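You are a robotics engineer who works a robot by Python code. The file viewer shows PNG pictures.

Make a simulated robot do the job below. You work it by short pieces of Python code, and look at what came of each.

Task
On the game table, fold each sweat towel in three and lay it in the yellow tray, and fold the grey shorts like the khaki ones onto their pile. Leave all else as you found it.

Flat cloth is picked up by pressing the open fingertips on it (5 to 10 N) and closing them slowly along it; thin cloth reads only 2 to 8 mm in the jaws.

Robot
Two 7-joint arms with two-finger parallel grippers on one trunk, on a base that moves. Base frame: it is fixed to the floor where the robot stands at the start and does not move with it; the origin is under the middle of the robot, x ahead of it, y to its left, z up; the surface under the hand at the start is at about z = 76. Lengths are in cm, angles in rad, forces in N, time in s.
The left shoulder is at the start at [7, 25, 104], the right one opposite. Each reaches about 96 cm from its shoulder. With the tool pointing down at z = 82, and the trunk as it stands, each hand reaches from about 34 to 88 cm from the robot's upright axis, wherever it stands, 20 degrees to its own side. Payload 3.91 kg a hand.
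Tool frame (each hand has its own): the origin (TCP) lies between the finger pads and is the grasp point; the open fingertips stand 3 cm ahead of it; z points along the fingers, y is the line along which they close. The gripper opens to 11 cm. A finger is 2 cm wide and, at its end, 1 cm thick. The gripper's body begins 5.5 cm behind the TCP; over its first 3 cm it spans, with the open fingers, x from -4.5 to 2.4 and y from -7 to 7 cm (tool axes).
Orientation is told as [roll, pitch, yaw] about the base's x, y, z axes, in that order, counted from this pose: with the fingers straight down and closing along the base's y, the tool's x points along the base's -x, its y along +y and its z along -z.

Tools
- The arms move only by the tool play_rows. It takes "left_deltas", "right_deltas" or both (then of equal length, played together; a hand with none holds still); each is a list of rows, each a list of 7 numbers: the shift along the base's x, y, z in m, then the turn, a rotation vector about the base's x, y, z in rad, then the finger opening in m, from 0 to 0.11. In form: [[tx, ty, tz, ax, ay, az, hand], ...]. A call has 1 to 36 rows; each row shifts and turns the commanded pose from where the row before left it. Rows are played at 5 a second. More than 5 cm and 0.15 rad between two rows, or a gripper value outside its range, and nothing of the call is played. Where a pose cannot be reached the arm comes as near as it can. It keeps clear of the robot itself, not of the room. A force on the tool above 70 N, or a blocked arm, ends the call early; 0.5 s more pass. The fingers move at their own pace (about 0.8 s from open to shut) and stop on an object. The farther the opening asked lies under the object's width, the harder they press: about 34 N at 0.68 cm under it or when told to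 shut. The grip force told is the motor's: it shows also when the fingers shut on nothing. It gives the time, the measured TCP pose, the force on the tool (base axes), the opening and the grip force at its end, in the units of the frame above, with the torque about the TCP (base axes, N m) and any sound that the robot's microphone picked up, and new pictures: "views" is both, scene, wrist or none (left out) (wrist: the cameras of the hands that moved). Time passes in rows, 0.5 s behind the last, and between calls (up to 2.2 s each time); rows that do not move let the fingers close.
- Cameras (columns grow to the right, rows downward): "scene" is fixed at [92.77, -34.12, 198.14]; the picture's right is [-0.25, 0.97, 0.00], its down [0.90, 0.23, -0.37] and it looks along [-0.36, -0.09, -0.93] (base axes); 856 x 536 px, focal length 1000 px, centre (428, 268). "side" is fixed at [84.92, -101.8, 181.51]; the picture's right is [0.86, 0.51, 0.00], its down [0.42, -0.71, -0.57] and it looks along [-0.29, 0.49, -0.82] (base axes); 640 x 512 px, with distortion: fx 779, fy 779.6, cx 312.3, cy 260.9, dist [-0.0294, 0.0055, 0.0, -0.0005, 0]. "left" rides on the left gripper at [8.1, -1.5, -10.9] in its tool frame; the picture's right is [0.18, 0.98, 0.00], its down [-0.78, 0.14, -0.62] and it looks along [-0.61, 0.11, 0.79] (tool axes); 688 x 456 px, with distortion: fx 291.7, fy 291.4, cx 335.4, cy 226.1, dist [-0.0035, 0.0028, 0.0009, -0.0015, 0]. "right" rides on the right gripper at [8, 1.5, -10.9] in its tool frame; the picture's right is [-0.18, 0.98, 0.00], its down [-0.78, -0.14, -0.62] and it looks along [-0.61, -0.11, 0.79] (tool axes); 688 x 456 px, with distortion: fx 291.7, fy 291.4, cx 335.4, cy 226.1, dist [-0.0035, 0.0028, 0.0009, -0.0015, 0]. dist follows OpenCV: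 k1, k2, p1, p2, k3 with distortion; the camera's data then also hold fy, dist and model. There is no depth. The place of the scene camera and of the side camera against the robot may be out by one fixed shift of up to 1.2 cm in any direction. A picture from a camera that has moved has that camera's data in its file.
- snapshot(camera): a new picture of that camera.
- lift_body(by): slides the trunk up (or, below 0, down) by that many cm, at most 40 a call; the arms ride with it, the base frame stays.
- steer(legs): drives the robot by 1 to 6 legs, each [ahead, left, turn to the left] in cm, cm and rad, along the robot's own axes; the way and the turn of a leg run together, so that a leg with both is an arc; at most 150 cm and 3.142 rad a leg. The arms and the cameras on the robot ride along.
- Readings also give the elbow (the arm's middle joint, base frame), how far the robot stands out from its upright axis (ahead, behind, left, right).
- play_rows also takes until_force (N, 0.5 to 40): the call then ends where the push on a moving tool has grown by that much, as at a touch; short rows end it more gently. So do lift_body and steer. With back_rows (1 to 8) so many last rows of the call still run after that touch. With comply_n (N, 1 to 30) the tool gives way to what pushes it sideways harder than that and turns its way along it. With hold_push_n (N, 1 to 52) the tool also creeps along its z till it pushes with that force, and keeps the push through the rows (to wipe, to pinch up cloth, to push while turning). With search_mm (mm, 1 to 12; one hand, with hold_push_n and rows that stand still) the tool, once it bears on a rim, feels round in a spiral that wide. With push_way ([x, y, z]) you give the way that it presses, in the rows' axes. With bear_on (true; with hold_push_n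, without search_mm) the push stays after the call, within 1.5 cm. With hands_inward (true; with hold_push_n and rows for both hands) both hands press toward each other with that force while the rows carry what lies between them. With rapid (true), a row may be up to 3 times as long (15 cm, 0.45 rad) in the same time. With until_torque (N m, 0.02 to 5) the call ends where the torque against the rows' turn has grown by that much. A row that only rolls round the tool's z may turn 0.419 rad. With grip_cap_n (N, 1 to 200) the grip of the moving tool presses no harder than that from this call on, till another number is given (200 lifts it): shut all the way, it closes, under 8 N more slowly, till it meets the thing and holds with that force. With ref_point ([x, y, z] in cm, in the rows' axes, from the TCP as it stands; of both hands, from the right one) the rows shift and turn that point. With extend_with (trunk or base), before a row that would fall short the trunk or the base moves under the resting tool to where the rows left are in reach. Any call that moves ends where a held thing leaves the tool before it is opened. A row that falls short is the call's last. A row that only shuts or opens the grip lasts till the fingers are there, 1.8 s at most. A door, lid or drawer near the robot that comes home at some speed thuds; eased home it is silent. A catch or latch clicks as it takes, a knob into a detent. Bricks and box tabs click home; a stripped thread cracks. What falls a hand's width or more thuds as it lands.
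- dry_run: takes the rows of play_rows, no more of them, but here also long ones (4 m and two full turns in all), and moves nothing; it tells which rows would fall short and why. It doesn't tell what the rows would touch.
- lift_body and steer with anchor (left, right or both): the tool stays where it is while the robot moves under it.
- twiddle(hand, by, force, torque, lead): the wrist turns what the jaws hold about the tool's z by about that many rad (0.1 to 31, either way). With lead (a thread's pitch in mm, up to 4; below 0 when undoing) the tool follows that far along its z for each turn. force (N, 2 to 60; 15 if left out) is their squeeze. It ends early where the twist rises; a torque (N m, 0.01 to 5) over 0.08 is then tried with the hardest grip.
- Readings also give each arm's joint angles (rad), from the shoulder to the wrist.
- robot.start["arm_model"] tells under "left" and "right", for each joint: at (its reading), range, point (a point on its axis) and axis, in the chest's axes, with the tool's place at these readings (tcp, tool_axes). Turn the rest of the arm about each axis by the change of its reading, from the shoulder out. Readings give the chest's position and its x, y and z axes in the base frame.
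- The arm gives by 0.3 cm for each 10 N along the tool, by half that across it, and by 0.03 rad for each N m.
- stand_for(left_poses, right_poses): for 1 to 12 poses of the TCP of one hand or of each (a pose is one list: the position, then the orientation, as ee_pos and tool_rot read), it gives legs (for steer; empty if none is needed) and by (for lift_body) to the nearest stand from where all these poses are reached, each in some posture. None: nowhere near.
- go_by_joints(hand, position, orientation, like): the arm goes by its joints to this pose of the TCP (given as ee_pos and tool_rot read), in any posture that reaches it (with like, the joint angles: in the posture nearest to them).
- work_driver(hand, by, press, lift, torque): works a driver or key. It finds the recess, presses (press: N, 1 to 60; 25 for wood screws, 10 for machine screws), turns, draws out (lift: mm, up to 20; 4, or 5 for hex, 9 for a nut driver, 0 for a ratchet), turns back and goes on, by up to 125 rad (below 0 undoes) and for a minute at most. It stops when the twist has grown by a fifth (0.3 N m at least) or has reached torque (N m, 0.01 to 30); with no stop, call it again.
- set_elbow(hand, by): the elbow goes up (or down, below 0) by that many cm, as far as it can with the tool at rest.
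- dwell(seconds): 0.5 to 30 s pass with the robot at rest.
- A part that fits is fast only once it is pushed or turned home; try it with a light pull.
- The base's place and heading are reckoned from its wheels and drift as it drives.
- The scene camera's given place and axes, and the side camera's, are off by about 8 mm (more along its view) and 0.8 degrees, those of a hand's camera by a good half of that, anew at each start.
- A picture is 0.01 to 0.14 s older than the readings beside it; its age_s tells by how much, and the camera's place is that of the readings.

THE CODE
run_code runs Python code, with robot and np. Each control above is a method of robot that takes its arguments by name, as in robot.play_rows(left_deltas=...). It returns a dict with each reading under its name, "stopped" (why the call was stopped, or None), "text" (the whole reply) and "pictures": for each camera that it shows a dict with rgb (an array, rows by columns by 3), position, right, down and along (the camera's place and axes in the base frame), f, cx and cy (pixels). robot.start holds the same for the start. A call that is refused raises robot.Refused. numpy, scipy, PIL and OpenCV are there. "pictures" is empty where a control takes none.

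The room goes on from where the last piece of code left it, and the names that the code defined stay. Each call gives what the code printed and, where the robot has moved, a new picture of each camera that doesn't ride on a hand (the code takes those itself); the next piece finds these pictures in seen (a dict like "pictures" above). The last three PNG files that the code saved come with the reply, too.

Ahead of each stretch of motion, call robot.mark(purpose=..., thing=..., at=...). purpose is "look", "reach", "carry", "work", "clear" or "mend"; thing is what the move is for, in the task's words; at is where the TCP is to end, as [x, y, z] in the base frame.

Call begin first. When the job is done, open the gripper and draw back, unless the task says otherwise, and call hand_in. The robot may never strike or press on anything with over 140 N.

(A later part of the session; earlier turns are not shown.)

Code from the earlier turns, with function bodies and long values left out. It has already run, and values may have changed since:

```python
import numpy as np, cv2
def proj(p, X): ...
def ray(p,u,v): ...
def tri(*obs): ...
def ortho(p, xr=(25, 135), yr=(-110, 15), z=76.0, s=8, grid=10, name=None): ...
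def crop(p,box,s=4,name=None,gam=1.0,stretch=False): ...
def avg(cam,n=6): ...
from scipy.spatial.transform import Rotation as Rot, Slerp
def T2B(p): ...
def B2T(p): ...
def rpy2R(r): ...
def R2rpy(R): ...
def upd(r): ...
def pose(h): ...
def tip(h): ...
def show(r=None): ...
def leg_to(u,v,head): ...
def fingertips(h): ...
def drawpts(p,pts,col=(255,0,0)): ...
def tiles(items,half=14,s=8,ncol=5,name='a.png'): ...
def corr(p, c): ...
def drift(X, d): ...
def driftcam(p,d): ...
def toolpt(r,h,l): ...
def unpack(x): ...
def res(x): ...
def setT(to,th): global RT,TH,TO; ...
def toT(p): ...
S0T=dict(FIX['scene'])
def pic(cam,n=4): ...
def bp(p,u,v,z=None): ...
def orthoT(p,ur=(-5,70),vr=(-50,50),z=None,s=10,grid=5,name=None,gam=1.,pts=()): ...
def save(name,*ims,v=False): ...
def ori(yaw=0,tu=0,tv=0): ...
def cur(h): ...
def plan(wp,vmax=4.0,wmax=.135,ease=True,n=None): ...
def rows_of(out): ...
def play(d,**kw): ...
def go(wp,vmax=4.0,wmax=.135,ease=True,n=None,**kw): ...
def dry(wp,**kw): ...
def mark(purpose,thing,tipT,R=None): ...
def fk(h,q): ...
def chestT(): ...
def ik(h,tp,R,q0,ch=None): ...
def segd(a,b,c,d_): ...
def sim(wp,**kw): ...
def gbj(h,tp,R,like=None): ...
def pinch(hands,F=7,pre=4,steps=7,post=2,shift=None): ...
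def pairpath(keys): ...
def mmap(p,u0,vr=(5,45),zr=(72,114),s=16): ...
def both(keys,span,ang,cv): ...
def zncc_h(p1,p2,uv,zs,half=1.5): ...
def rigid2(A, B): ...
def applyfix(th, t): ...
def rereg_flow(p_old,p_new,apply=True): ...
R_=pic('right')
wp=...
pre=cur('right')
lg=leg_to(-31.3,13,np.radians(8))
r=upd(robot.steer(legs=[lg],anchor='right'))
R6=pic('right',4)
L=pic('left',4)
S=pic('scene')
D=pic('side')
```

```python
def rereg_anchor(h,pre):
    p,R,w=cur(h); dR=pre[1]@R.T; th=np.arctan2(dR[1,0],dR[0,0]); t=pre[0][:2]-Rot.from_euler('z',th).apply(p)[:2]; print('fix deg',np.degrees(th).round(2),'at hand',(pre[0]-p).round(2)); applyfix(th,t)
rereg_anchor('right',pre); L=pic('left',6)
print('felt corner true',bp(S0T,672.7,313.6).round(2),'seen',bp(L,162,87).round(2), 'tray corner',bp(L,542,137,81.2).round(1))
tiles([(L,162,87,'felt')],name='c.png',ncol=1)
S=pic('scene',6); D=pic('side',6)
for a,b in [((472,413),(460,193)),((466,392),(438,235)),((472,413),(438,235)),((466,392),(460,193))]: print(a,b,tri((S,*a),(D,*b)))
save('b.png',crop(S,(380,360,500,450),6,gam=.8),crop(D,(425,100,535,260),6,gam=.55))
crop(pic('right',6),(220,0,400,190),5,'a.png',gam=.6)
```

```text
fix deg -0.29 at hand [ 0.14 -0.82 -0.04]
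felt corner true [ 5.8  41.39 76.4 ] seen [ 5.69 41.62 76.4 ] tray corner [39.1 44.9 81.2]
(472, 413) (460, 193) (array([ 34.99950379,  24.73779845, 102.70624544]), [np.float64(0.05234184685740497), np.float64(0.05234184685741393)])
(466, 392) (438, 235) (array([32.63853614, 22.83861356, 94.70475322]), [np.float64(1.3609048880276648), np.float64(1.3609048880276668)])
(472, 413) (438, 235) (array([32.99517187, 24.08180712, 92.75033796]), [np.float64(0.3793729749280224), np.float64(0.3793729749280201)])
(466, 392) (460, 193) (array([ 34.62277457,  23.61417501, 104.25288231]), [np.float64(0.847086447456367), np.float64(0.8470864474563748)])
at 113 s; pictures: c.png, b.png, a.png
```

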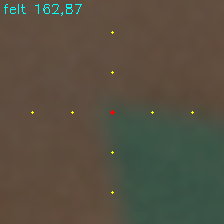

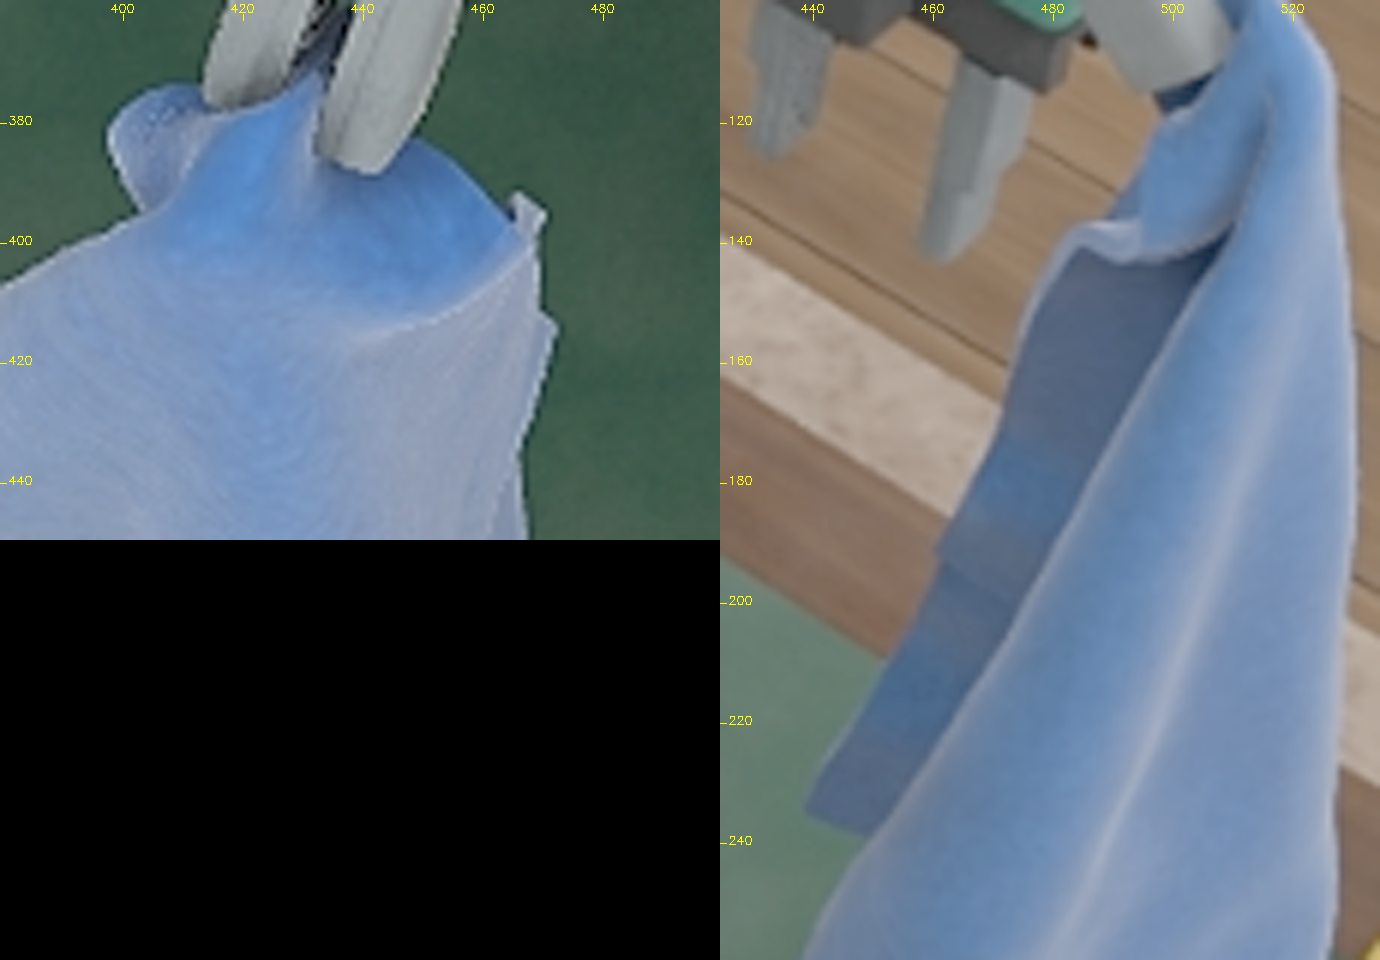

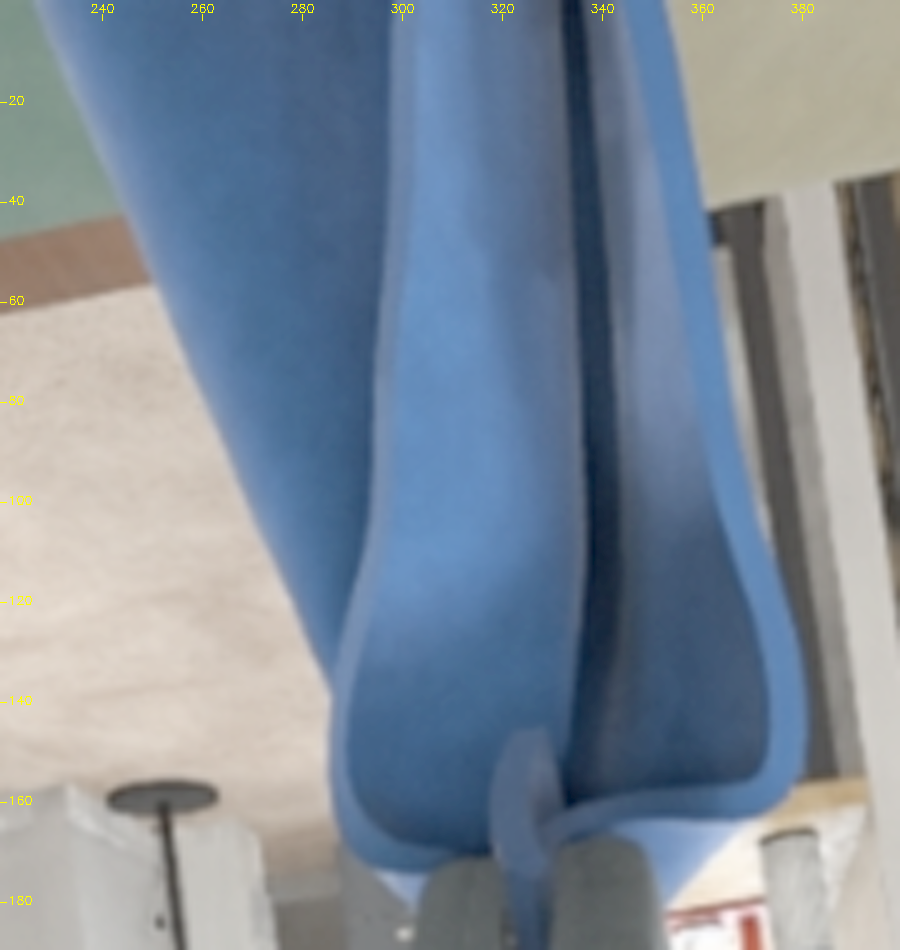

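```python
wp={'right':[([36,22,123],ori(65,62),0),([33,22,123],ori(135,78),0)]}
r=dry(wp); sim(wp)
if 'short' not in r['text']:
    mark('work','blue sweat towel',[33,22,123]); go(wp)
    S=pic('scene',4); D=pic('side',4); R_=pic('right',3); save('a.png',R_)
    save('b.png',crop(S,(330,230,580,500),3,gam=.8),crop(D,(370,40,560,340),3,gam=.7))
```

```text
20 every row is in reach
2  l e0.0 q[ 1.8  0.8 -1.6  1.8  1.8 -1.6 -0.7] elb[ -3.  70. 111.] r e0.0 q[ 2.2  0.2 -1.6  1.4  1.2 -1.6  1.1] elb[ 13. -12. 126.] gap 24.7
5  l e0.0 q[ 1.8  0.8 -1.6  1.8  1.8 -1.6 -0.7] elb[ -3.  70. 111.] r e0.0 q[ 2.2  0.2 -1.6  1.4  1.2 -1.6  0.8] elb[ 12. -13. 128.] gap 26.1
8  l e0.0 q[ 1.8  0.8 -1.6  1.8  1.8 -1.6 -0.7] elb[ -3.  70. 111.] r e0.0 q[ 2.3  0.2 -1.7  1.5  1.2 -1.5  0.5] elb[ 11. -14. 129.] gap 25.5
11  l e0.0 q[ 1.8  0.8 -1.6  1.8  1.8 -1.6 -0.7] elb[ -3.  70. 111.] r e0.0 q[ 2.3  0.2 -1.7  1.6  1.2 -1.5  0.2] elb[ 10. -14. 130.] gap 24.8
14  l e0.0 q[ 1.8  0.8 -1.6  1.8  1.8 -1.6 -0.7] elb[ -3.  70. 111.] r e0.0 q[ 2.4  0.2 -1.8  1.7  1.1 -1.5 -0.1] elb[  8. -14. 132.] gap 24.0
17  l e0.0 q[ 1.8  0.8 -1.6  1.8  1.8 -1.6 -0.7] elb[ -3.  70. 111.] r e0.0 q[ 2.4  0.2 -1.9  1.7  1.1 -1.4 -0.4] elb[  7. -14. 133.] gap 23.5
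20  l e0.0 q[ 1.8  0.8 -1.6  1.8  1.8 -1.6 -0.7] elb[ -3.  70. 111.] r e0.0 q[ 2.5  0.2 -1.9  1.8  1.  -1.4 -0.6] elb[  5. -14. 134.] gap 23.4
rows 20
t 119.8 stopped: None
  left tip(T) [21.9  42.49 91.92] rpyT [  0.2  -0.3 -89.5] w 4.42 grip 0.1 F(T) [-0.1 -0.2 -0.1] q [ 1.83  0.8  -1.63  1.82  1.77 -1.64 -0.69] elb [ -4.  69. 111.]
  right tip(T) [ 33.05  21.81 122.99] rpyT [-73.4  43.5 101.5] w 0.4 grip 34.6 F(T) [ 0.6  1.5 -2.3] q [ 2.45  0.22 -1.91  1.78  1.02 -1.42 -0.6 ] elb [  6. -14. 134.]
["right joints allow a turn about the tool's z of: [4.887, -2.618]"]
at 120 s; pictures: scene, side, a.png, b.png
```

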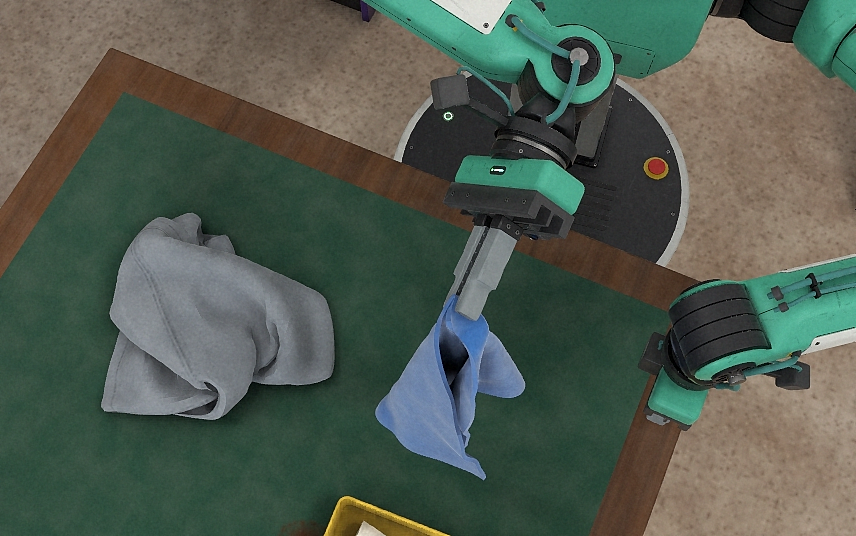

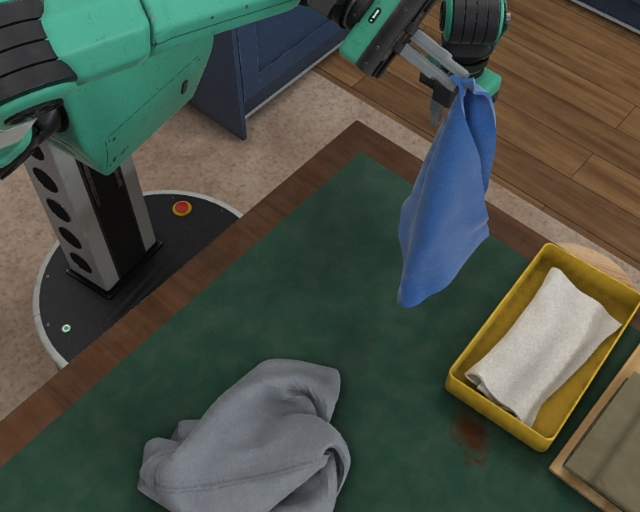

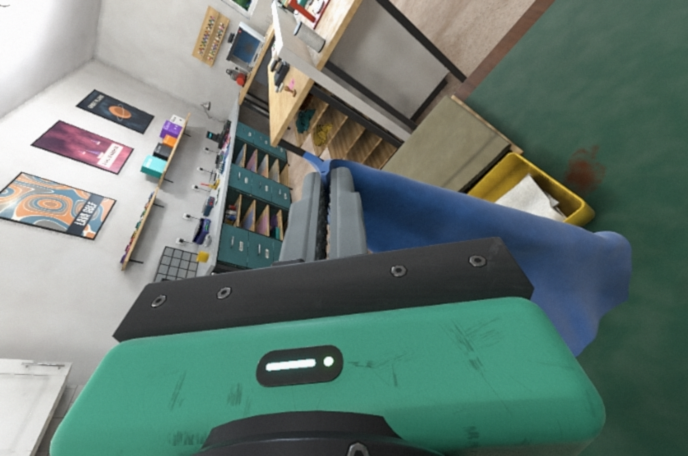

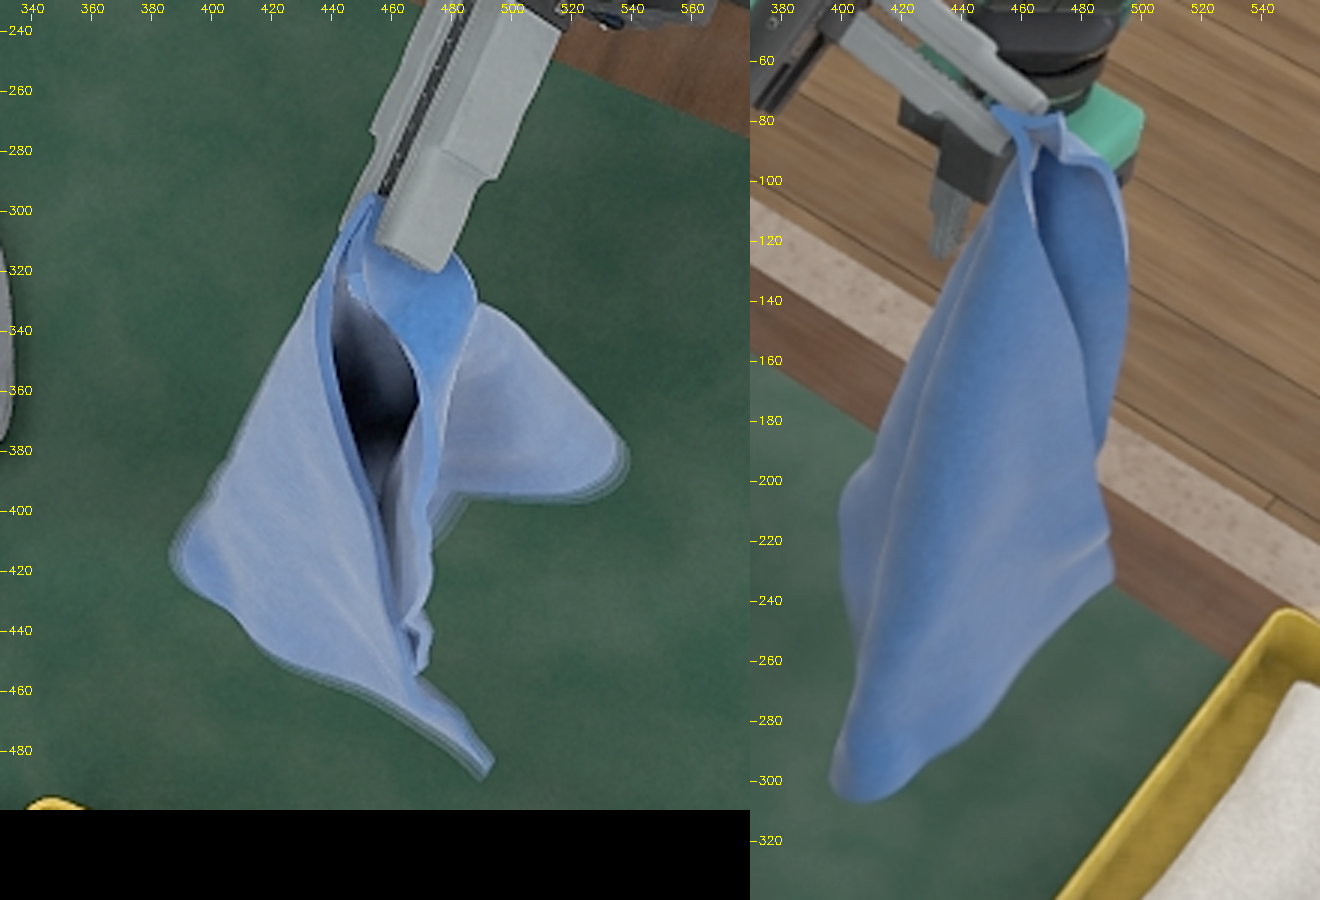

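```python
def Rz(a): return Rot.from_euler('z',np.radians(a)).as_matrix()
pR,RR,_=cur('right')
RL=Rz(-30)@ori(-90,0,-90)
print(RL.round(2))
wp={'right':[([30,19,123],Rz(30)@RR,0),([27,16,123],Rz(60)@RR,0)],
    'left':[([28,40,100],Rz(-15)@ori(-90,0,-45),4),([35.5,30.5,110],RL,3)]}
r=dry(wp); sim(wp)
if 'short' not in r['text']:
    mark('reach','blue sweat towel',[30,21,104],RL); go(wp)
    robot.dwell(seconds=1.5)
    S=pic('scene',3); D=pic('side',3); L=pic('left',3); save('a.png',cv2.resize(L['rgb'],None,fx=1.6,fy=1.6,interpolation=cv2.INTER_CUBIC))
    save('b.png',crop(S,(330,200,580,470),3,gam=.8),crop(D,(310,40,500,340),3,gam=.7))
```

```text
[[-0.    0.87 -0.5 ]
 [ 0.   -0.5  -0.87]
 [-1.   -0.   -0.  ]]
14 every row is in reach
2  l e0.0 q[ 1.8  0.8 -1.6  1.7  1.9 -1.6 -0.8] elb[ -4.  70. 110.] r e0.0 q[ 2.4  0.3 -1.9  1.9  1.  -1.3 -0.6] elb[  6. -18. 133.] gap 27.5
5  l e0.0 q[ 1.7  0.8 -1.4  1.5  2.2 -1.6 -1.1] elb[ -3.  70. 107.] r e0.0 q[ 2.4  0.5 -1.9  2.   0.9 -1.1 -0.7] elb[  6. -24. 131.] gap 31.7
8  l e0.0 q[ 1.6  0.7 -1.3  1.2  2.4 -1.7 -1.3] elb[  1.  67. 105.] r e0.0 q[ 2.4  0.7 -1.9  2.   0.9 -0.8 -0.9] elb[  5. -30. 128.] gap 29.6
11  l e0.0 q[ 1.5  0.5 -1.2  0.9  2.7 -1.9 -1.4] elb[  6.  60. 103.] r e0.0 q[ 2.4  0.8 -1.9  2.1  1.1 -0.5 -1.2] elb[  3. -35. 126.] gap 24.7
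14  l e0.0 q[ 1.5  0.2 -1.1  0.5  2.8 -2.  -1.4] elb[ 10.  52. 103.] r e0.0 q[ 2.3  0.9 -1.8  2.   1.6 -0.4 -1.7] elb[  4. -37. 122.] gap 21.2
rows 14
t 126.4 stopped: None
  left tip(T) [ 35.6   30.44 110.05] rpyT [-153.7  -89.9   33.8] w 2.9 grip 0.0 F(T) [ 0.4 -0.1 -0.9] q [ 1.49  0.22 -0.91  0.57  2.66 -1.98 -1.29] elb [ 10.  51. 102.]
  right tip(T) [ 26.98  15.99 122.92] rpyT [-73.   43.8 161.7] w 0.4 grip 33.7 F(T) [ 1.5  1.3 -3.6] q [ 2.48  0.84 -1.98  2.03  1.59 -0.3  -1.72] elb [  1. -37. 126.]
["left joints allow a turn about the tool's z of: [1.745, -4.363]", "right joints allow a turn about the tool's z of: [5.76, -1.222]"]
at 128 s; pictures: scene, side, a.png, b.png
```

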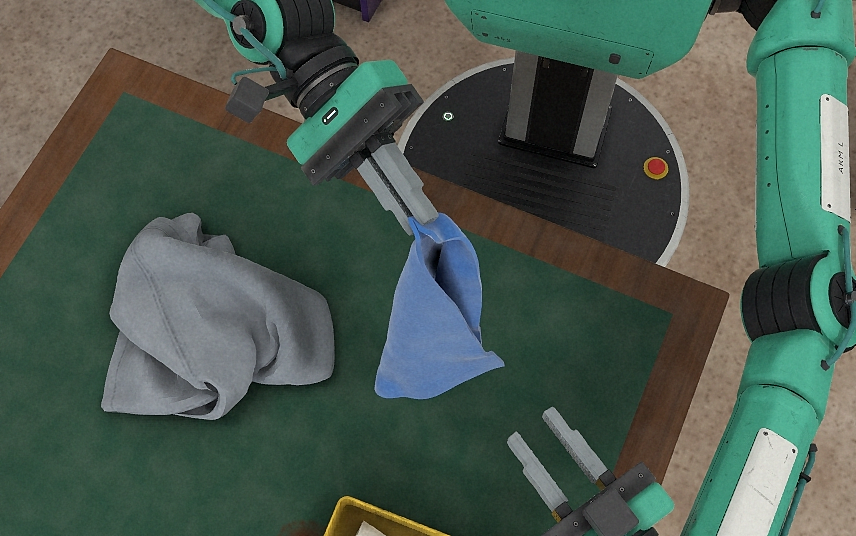

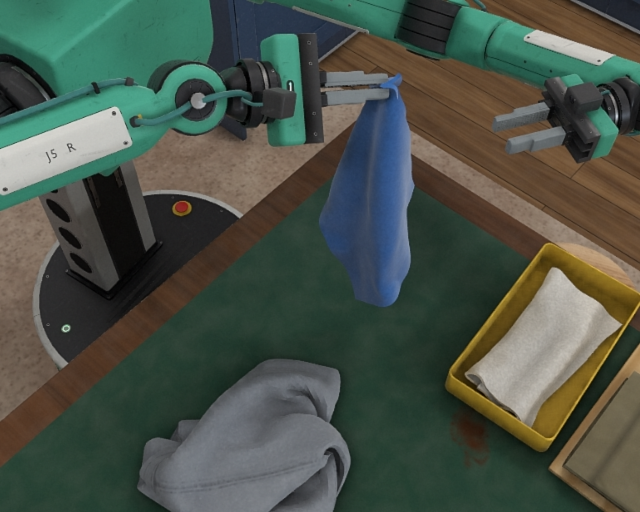

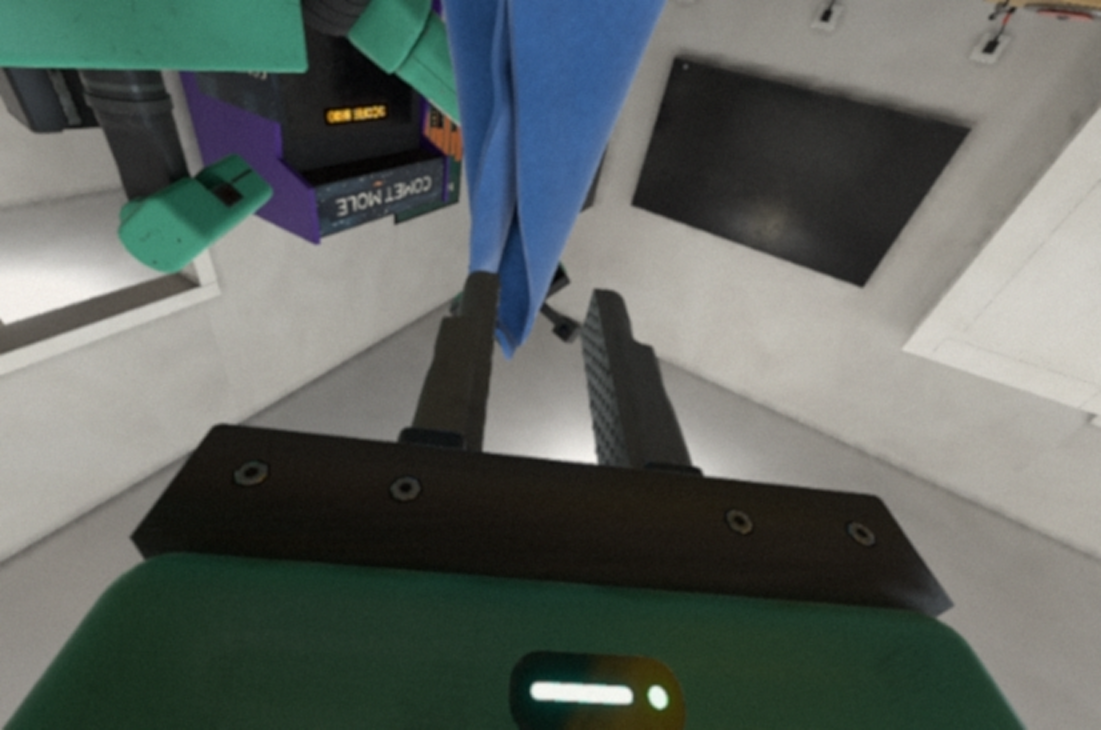

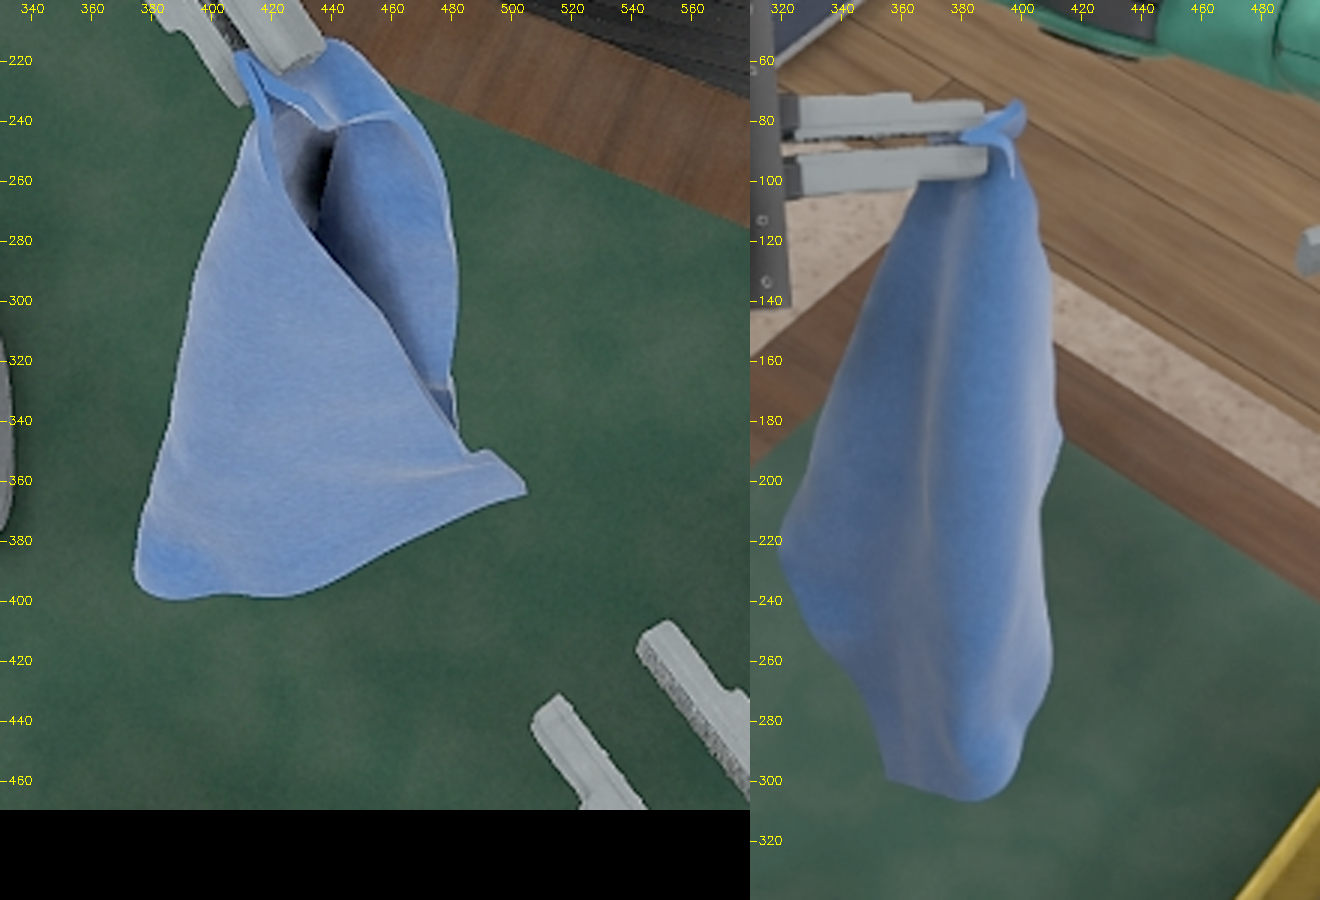

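```python
L=pic('left',6); S=pic('scene',4)
crop(L,(260,0,400,235),4.5,'a.png',gam=1.3,stretch=True)
print(L['position'],L['along'])
# epipolar heights for scene edge points
for nm,pts in [('short',[(462,240),(476,260),(482,290),(479,324),(482,342)]),('long',[(420,255),(436,280),(457,305),(474,335),(485,350),(505,364)])]:
    for uv in pts:
        print(nm,uv,[(z,bp(S,*uv,z)[:2].round(1).tolist(),proj(L,bp(S,*uv,z)).round().tolist()) for z in(120,116,112,108,104,100)])
```

```text
[ 40.89937965  42.98007578 102.15724711] [-0.30784823 -0.73890727  0.59928443]
short (462, 240) [(120, [25.6, 19.1], [297.0, 196.0]), (116, [24.0, 18.5], [292.0, 156.0]), (112, [22.3, 17.9], [286.0, 113.0]), (108, [20.6, 17.2], [279.0, 66.0]), (104, [18.9, 16.6], [272.0, 14.0]), (100, [17.3, 16.0], [263.0, -43.0])]
short (476, 260) [(120, [26.9, 21.0], [297.0, 207.0]), (116, [25.2, 20.5], [291.0, 166.0]), (112, [23.6, 19.9], [284.0, 121.0]), (108, [22.0, 19.4], [277.0, 71.0]), (104, [20.4, 18.8], [268.0, 16.0]), (100, [18.8, 18.3], [259.0, -47.0])]
short (482, 290) [(120, [29.2, 22.5], [306.0, 223.0]), (116, [27.7, 22.1], [301.0, 181.0]), (112, [26.2, 21.6], [295.0, 134.0]), (108, [24.7, 21.2], [288.0, 81.0]), (104, [23.2, 20.7], [280.0, 21.0]), (100, [21.7, 20.2], [271.0, -48.0])]
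short (479, 324) [(120, [32.1, 23.5], [325.0, 240.0]), (116, [30.7, 23.1], [322.0, 197.0]), (112, [29.4, 22.7], [318.0, 149.0]), (108, [28.1, 22.3], [314.0, 94.0]), (104, [26.7, 21.9], [308.0, 30.0]), (100, [25.4, 21.4], [302.0, -45.0])]
short (482, 342) [(120, [33.4, 24.4], [333.0, 251.0]), (116, [32.2, 24.0], [330.0, 208.0]), (112, [30.9, 23.6], [327.0, 159.0]), (108, [29.6, 23.3], [324.0, 101.0]), (104, [28.3, 22.9], [319.0, 34.0]), (100, [27.0, 22.5], [314.0, -45.0])]
long (420, 255) [(120, [28.4, 16.4], [330.0, 196.0]), (116, [26.9, 15.6], [328.0, 158.0]), (112, [25.3, 14.9], [326.0, 117.0]), (108, [23.8, 14.1], [323.0, 73.0]), (104, [22.3, 13.3], [320.0, 24.0]), (100, [20.7, 12.5], [317.0, -30.0])]
long (436, 280) [(120, [29.9, 18.6], [332.0, 209.0]), (116, [28.5, 18.0], [330.0, 170.0]), (112, [27.0, 17.3], [327.0, 127.0]), (108, [25.6, 16.6], [325.0, 79.0]), (104, [24.1, 16.0], [322.0, 26.0]), (100, [22.7, 15.3], [318.0, -33.0])]
long (457, 305) [(120, [31.3, 21.2], [331.0, 225.0]), (116, [29.9, 20.6], [328.0, 184.0]), (112, [28.5, 20.1], [325.0, 138.0]), (108, [27.1, 19.6], [322.0, 87.0]), (104, [25.7, 19.0], [318.0, 29.0]), (100, [24.4, 18.5], [314.0, -38.0])]
long (474, 335) [(120, [33.2, 23.5], [335.0, 245.0]), (116, [31.9, 23.1], [333.0, 202.0]), (112, [30.6, 22.7], [330.0, 154.0]), (108, [29.3, 22.3], [327.0, 98.0]), (104, [28.0, 21.9], [323.0, 34.0]), (100, [26.7, 21.4], [319.0, -42.0])]
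long (485, 350) [(120, [34.0, 24.9], [335.0, 256.0]), (116, [32.7, 24.5], [333.0, 213.0]), (112, [31.5, 24.2], [330.0, 163.0]), (108, [30.2, 23.8], [327.0, 105.0]), (104, [29.0, 23.5], [323.0, 36.0]), (100, [27.7, 23.1], [318.0, -46.0])]
long (505, 364) [(120, [34.4, 26.8], [328.0, 271.0]), (116, [33.2, 26.6], [325.0, 227.0]), (112, [32.0, 26.3], [320.0, 175.0]), (108, [30.7, 26.1], [315.0, 112.0]), (104, [29.5, 25.9], [309.0, 37.0]), (100, [28.3, 25.6], [301.0, -56.0])]
at 128 s; pictures: a.png
```

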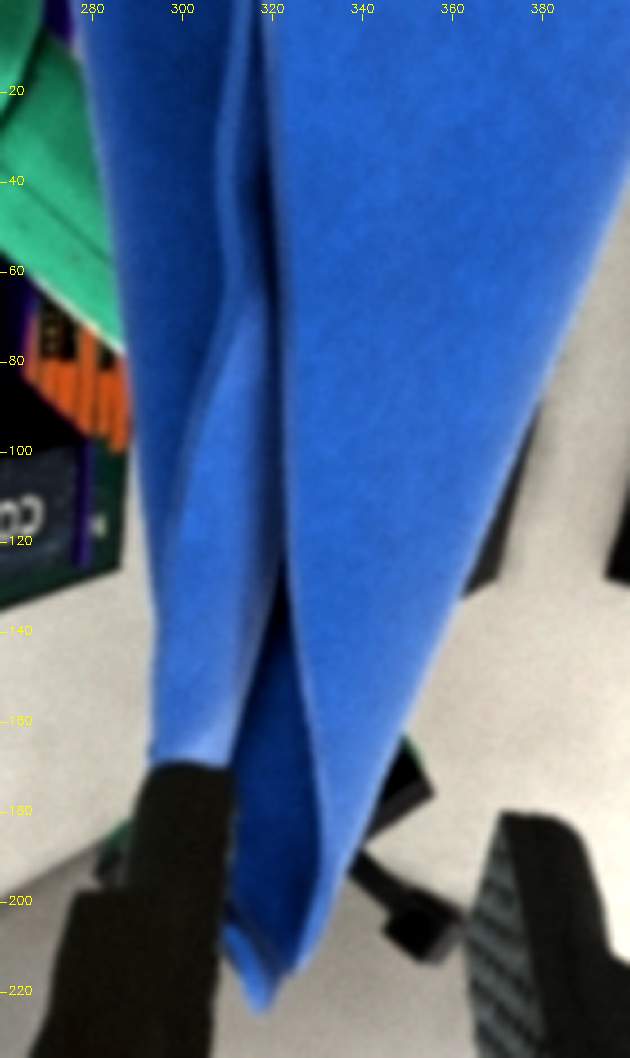

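```python
RL2=Rz(-8)@ori(-90,0,-90)
wp={'left':[([28,26,112],Rz(-14)@ori(-90,0,-90),2.6),([26.3,22.8,112.4],RL2,2.6),([25.9,20.0,112.4],RL2,2.6)]}
r=dry(wp,vmax=2.5)
if 'short' not in r['text']:
    go(wp,vmax=2.5)
    S=pic('scene',3); L=pic('left',3); save('a.png',crop(L,(220,20,440,260),4,gam=.8),crop(S,(400,200,560,400),4,gam=.8))
```

```text
8 every row is in reach
rows 8
t 130.2 stopped: None
  left tip(T) [ 25.78  19.97 112.4 ] rpyT [-80.7 -90.  -17.5] w 2.61 grip 0.0 F(T) [ 0.9  0.1 -1.1] q [ 1.19  0.46 -0.72  1.58  2.38 -1.14 -0.87] elb [ 4. 60. 92.]
  right tip(T) [ 27.    16.01 122.93] rpyT [-73.   43.8 161.7] w 0.4 grip 33.9 F(T) [ 1.8  1.1 -3.4] q [ 2.48  0.84 -1.98  2.03  1.59 -0.29 -1.72] elb [  1. -37. 126.]
["left joints allow a turn about the tool's z of: [2.269, -4.189]"]
at 130 s; pictures: scene, side, a.png
```

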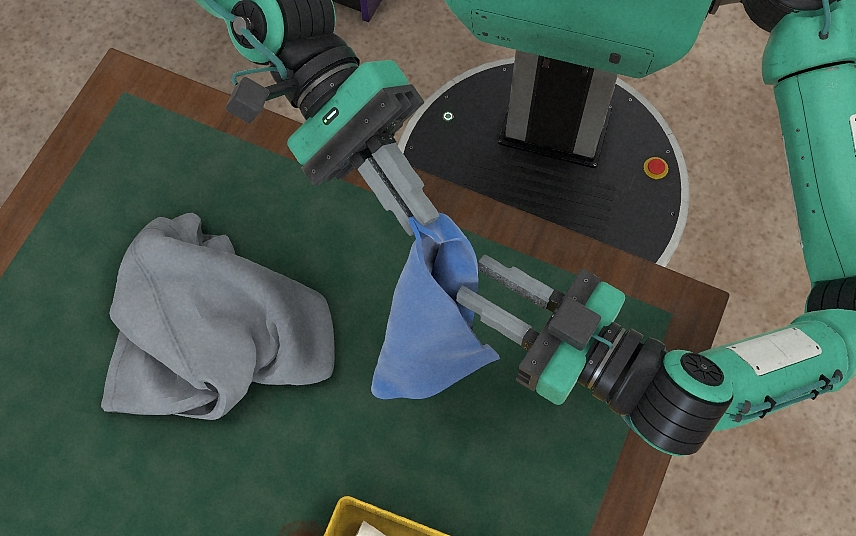

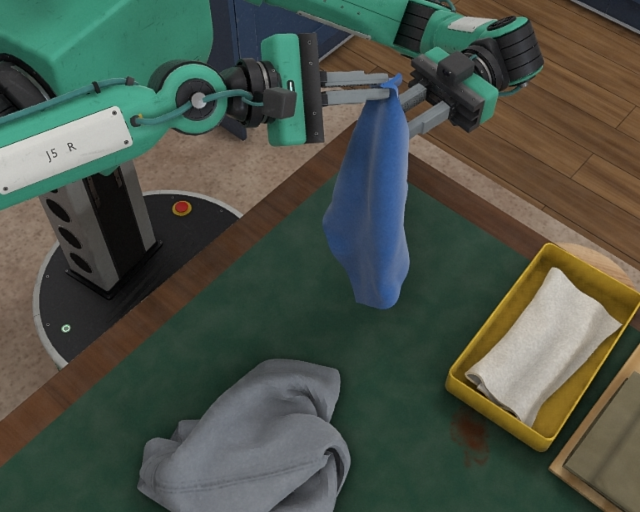

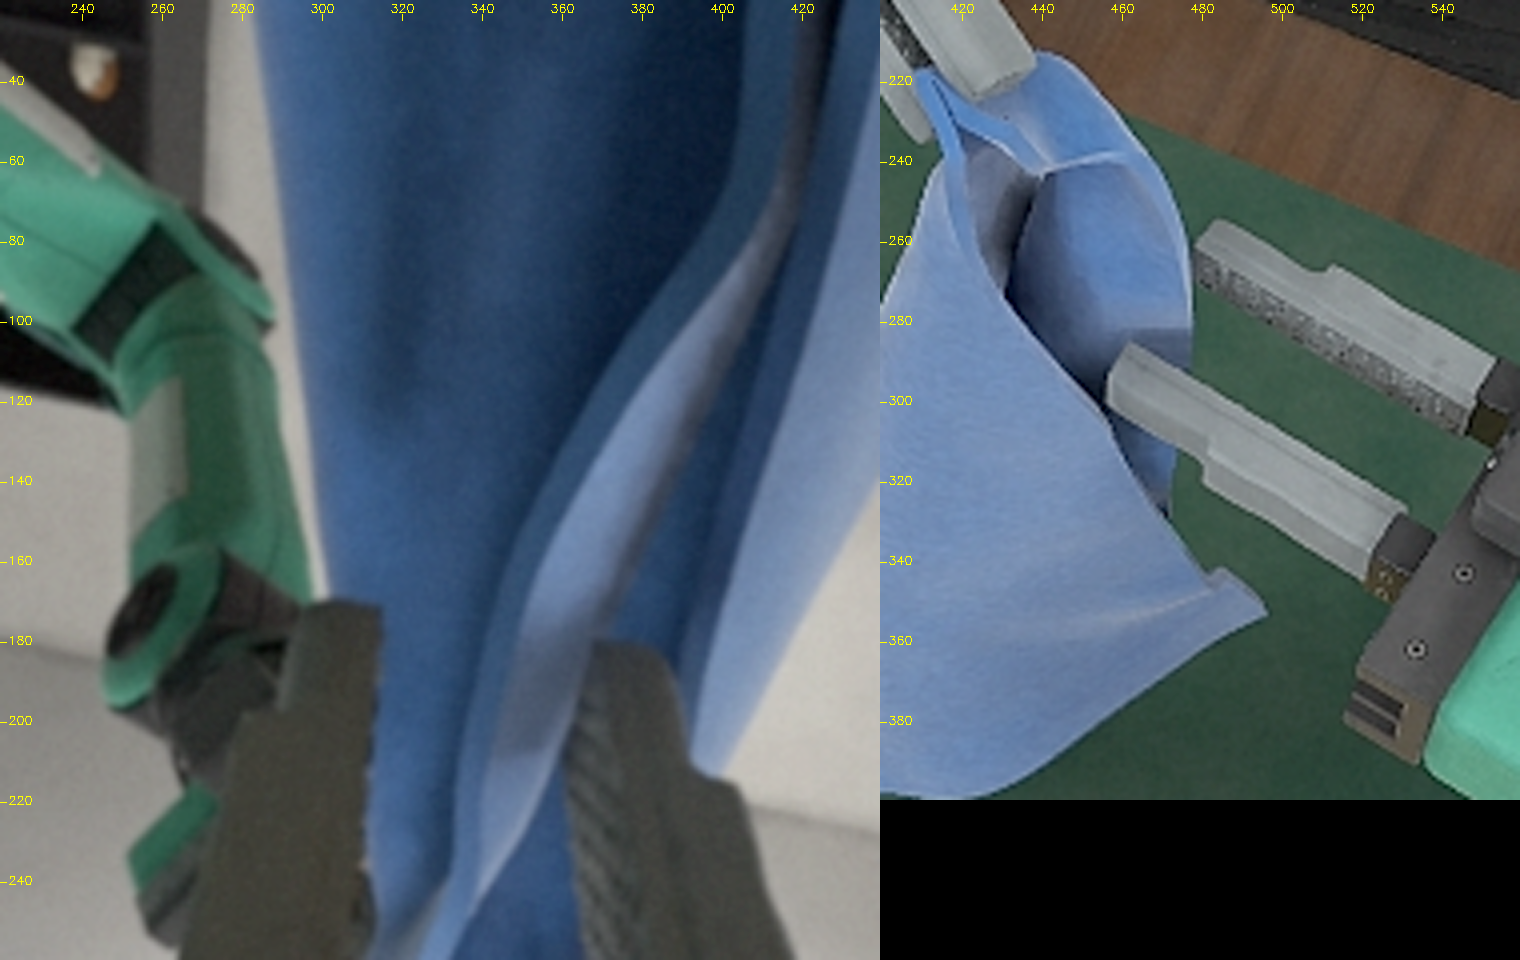

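```python
RL3=Rz(10)@ori(-90,0,-90)
wp={'left':[([26.0,18.7,112],RL3,1.6),([25.0,18.4,110.3],RL3,1.0),([25.0,18.5,106.5],RL3,1.0)]}
r=dry(wp,vmax=1.2)
if 'short' not in r['text']:
    go(wp,vmax=1.2)
    S=pic('scene',3); L=pic('left',3); save('a.png',crop(L,(220,20,440,260),4,gam=.8),crop(S,(400,200,560,400),4,gam=.8))
```

```text
9 every row is in reach
rows 9
t 134.3 stopped: None
  left tip(T) [ 25.03  18.49 106.5 ] rpyT [-35.2 -89.8 -44.5] w 0.82 grip 0.1 F(T) [ 0.7  0.4 -1.1] q [ 1.07  0.61 -0.82  1.88  2.1  -0.71 -0.69] elb [-1. 64. 89.]
  right tip(T) [ 27.    16.02 122.94] rpyT [-73.   43.8 161.7] w 0.4 grip 33.4 F(T) [ 1.8  1.3 -3.4] q [ 2.48  0.84 -1.98  2.02  1.59 -0.29 -1.72] elb [  1. -37. 126.]
["left joints allow a turn about the tool's z of: [2.443, -4.189]"]
at 134 s; pictures: scene, side, a.png
```

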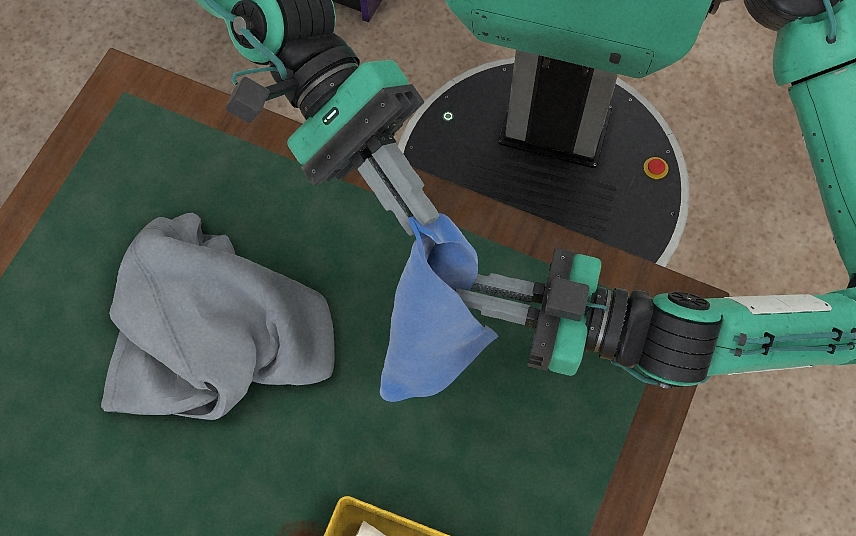

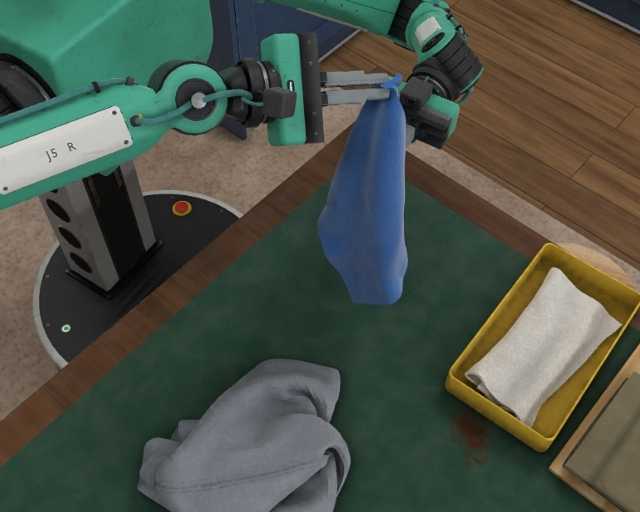

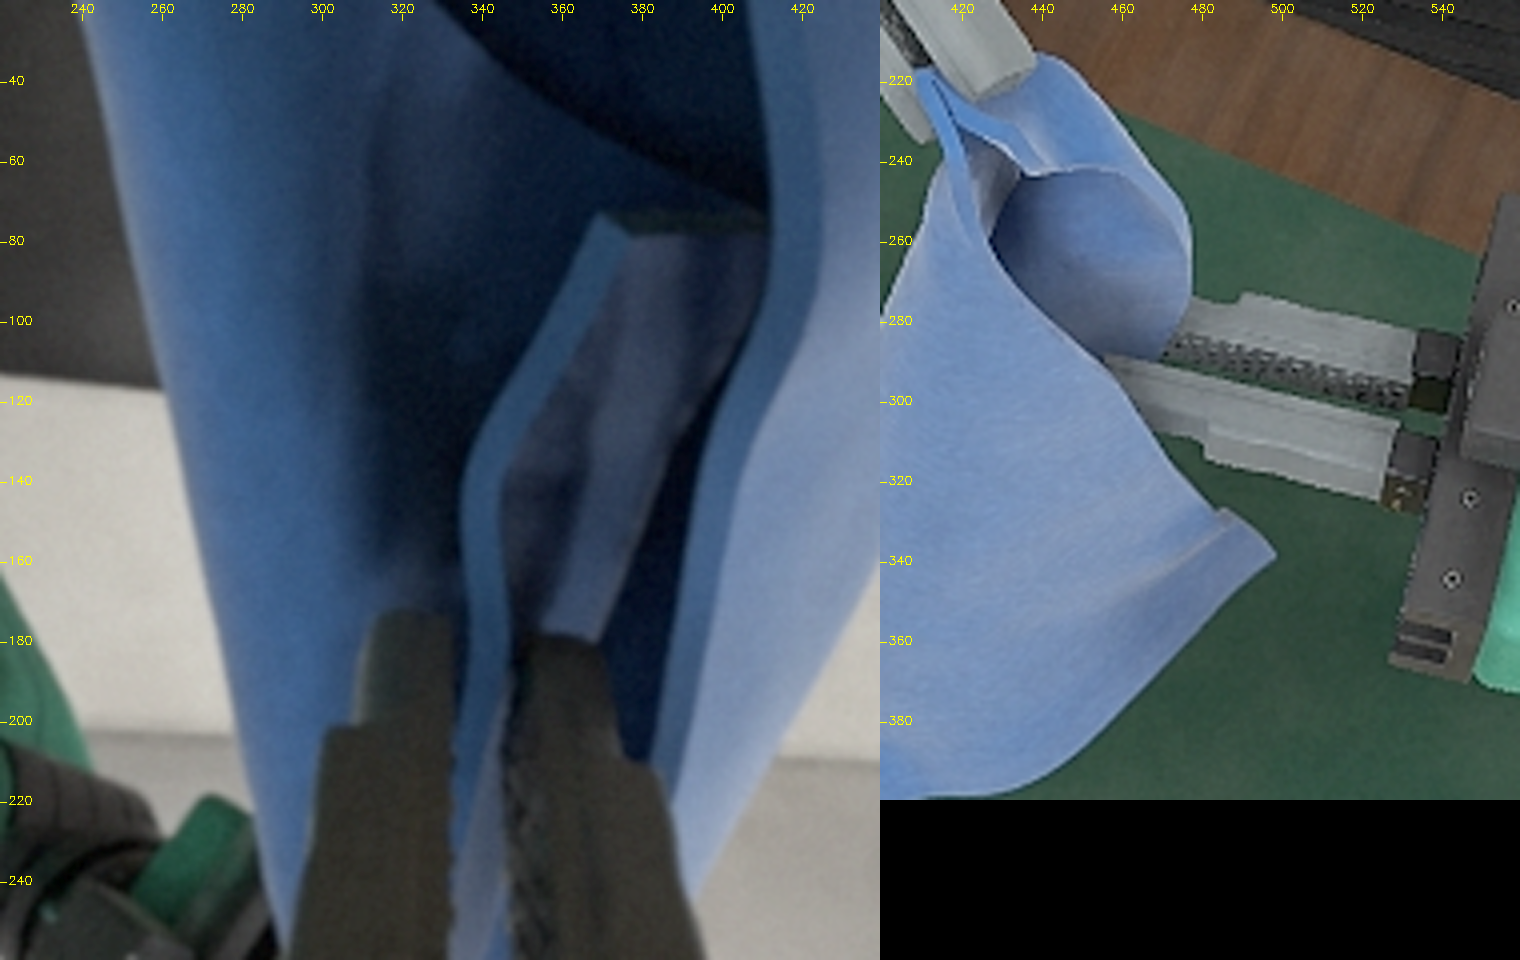

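```python
go({'left':[([25.6,18.0,102.5],RL3,1.0)]},vmax=1.2)
L=pic('left',2); a=crop(L,(260,100,420,260),4,gam=.8)
play({'left_deltas':[[0,0,0,0,0,0,0.]]*2}); show()
S=pic('scene',3); L=pic('left',3); save('a.png',a,crop(L,(260,100,420,260),4,gam=.8)); crop(S,(400,200,560,400),4,'b.png',gam=.8)
```

```text
rows 5
t 137.7 stopped: None
  left tip(T) [ 25.64  17.97 102.53] rpyT [  45.1  -89.6 -125.3] w 0.82 grip 0.1 F(T) [ 1.   0.4 -1. ] q [ 1.    0.59 -0.83  1.86  2.11 -0.72 -0.8 ] elb [-2. 63. 86.]
  right tip(T) [ 27.01  16.01 122.96] rpyT [-73.   43.8 161.7] w 0.4 grip 34.2 F(T) [ 1.8  1.2 -3.5] q [ 2.48  0.84 -1.98  2.03  1.58 -0.29 -1.72] elb [  1. -37. 126.]
["left joints allow a turn about the tool's z of: [2.269, -4.363]"]
t 138.5 stopped: None
  left tip(T) [ 25.61  18.02 102.52] rpyT [  40.4  -89.6 -120.6] w 0.3 grip 20.8 F(T) [ 1.   0.4 -1.2] q [ 1.    0.59 -0.83  1.86  2.11 -0.72 -0.8 ] elb [-2. 63. 86.]
  right tip(T) [ 27.    16.01 122.94] rpyT [-73.   43.8 161.7] w 0.4 grip 33.9 F(T) [ 1.8  1.3 -3.6] q [ 2.48  0.84 -1.98  2.03  1.58 -0.29 -1.71] elb [  1. -37. 126.]
at 139 s; pictures: scene, side, a.png, b.png
```

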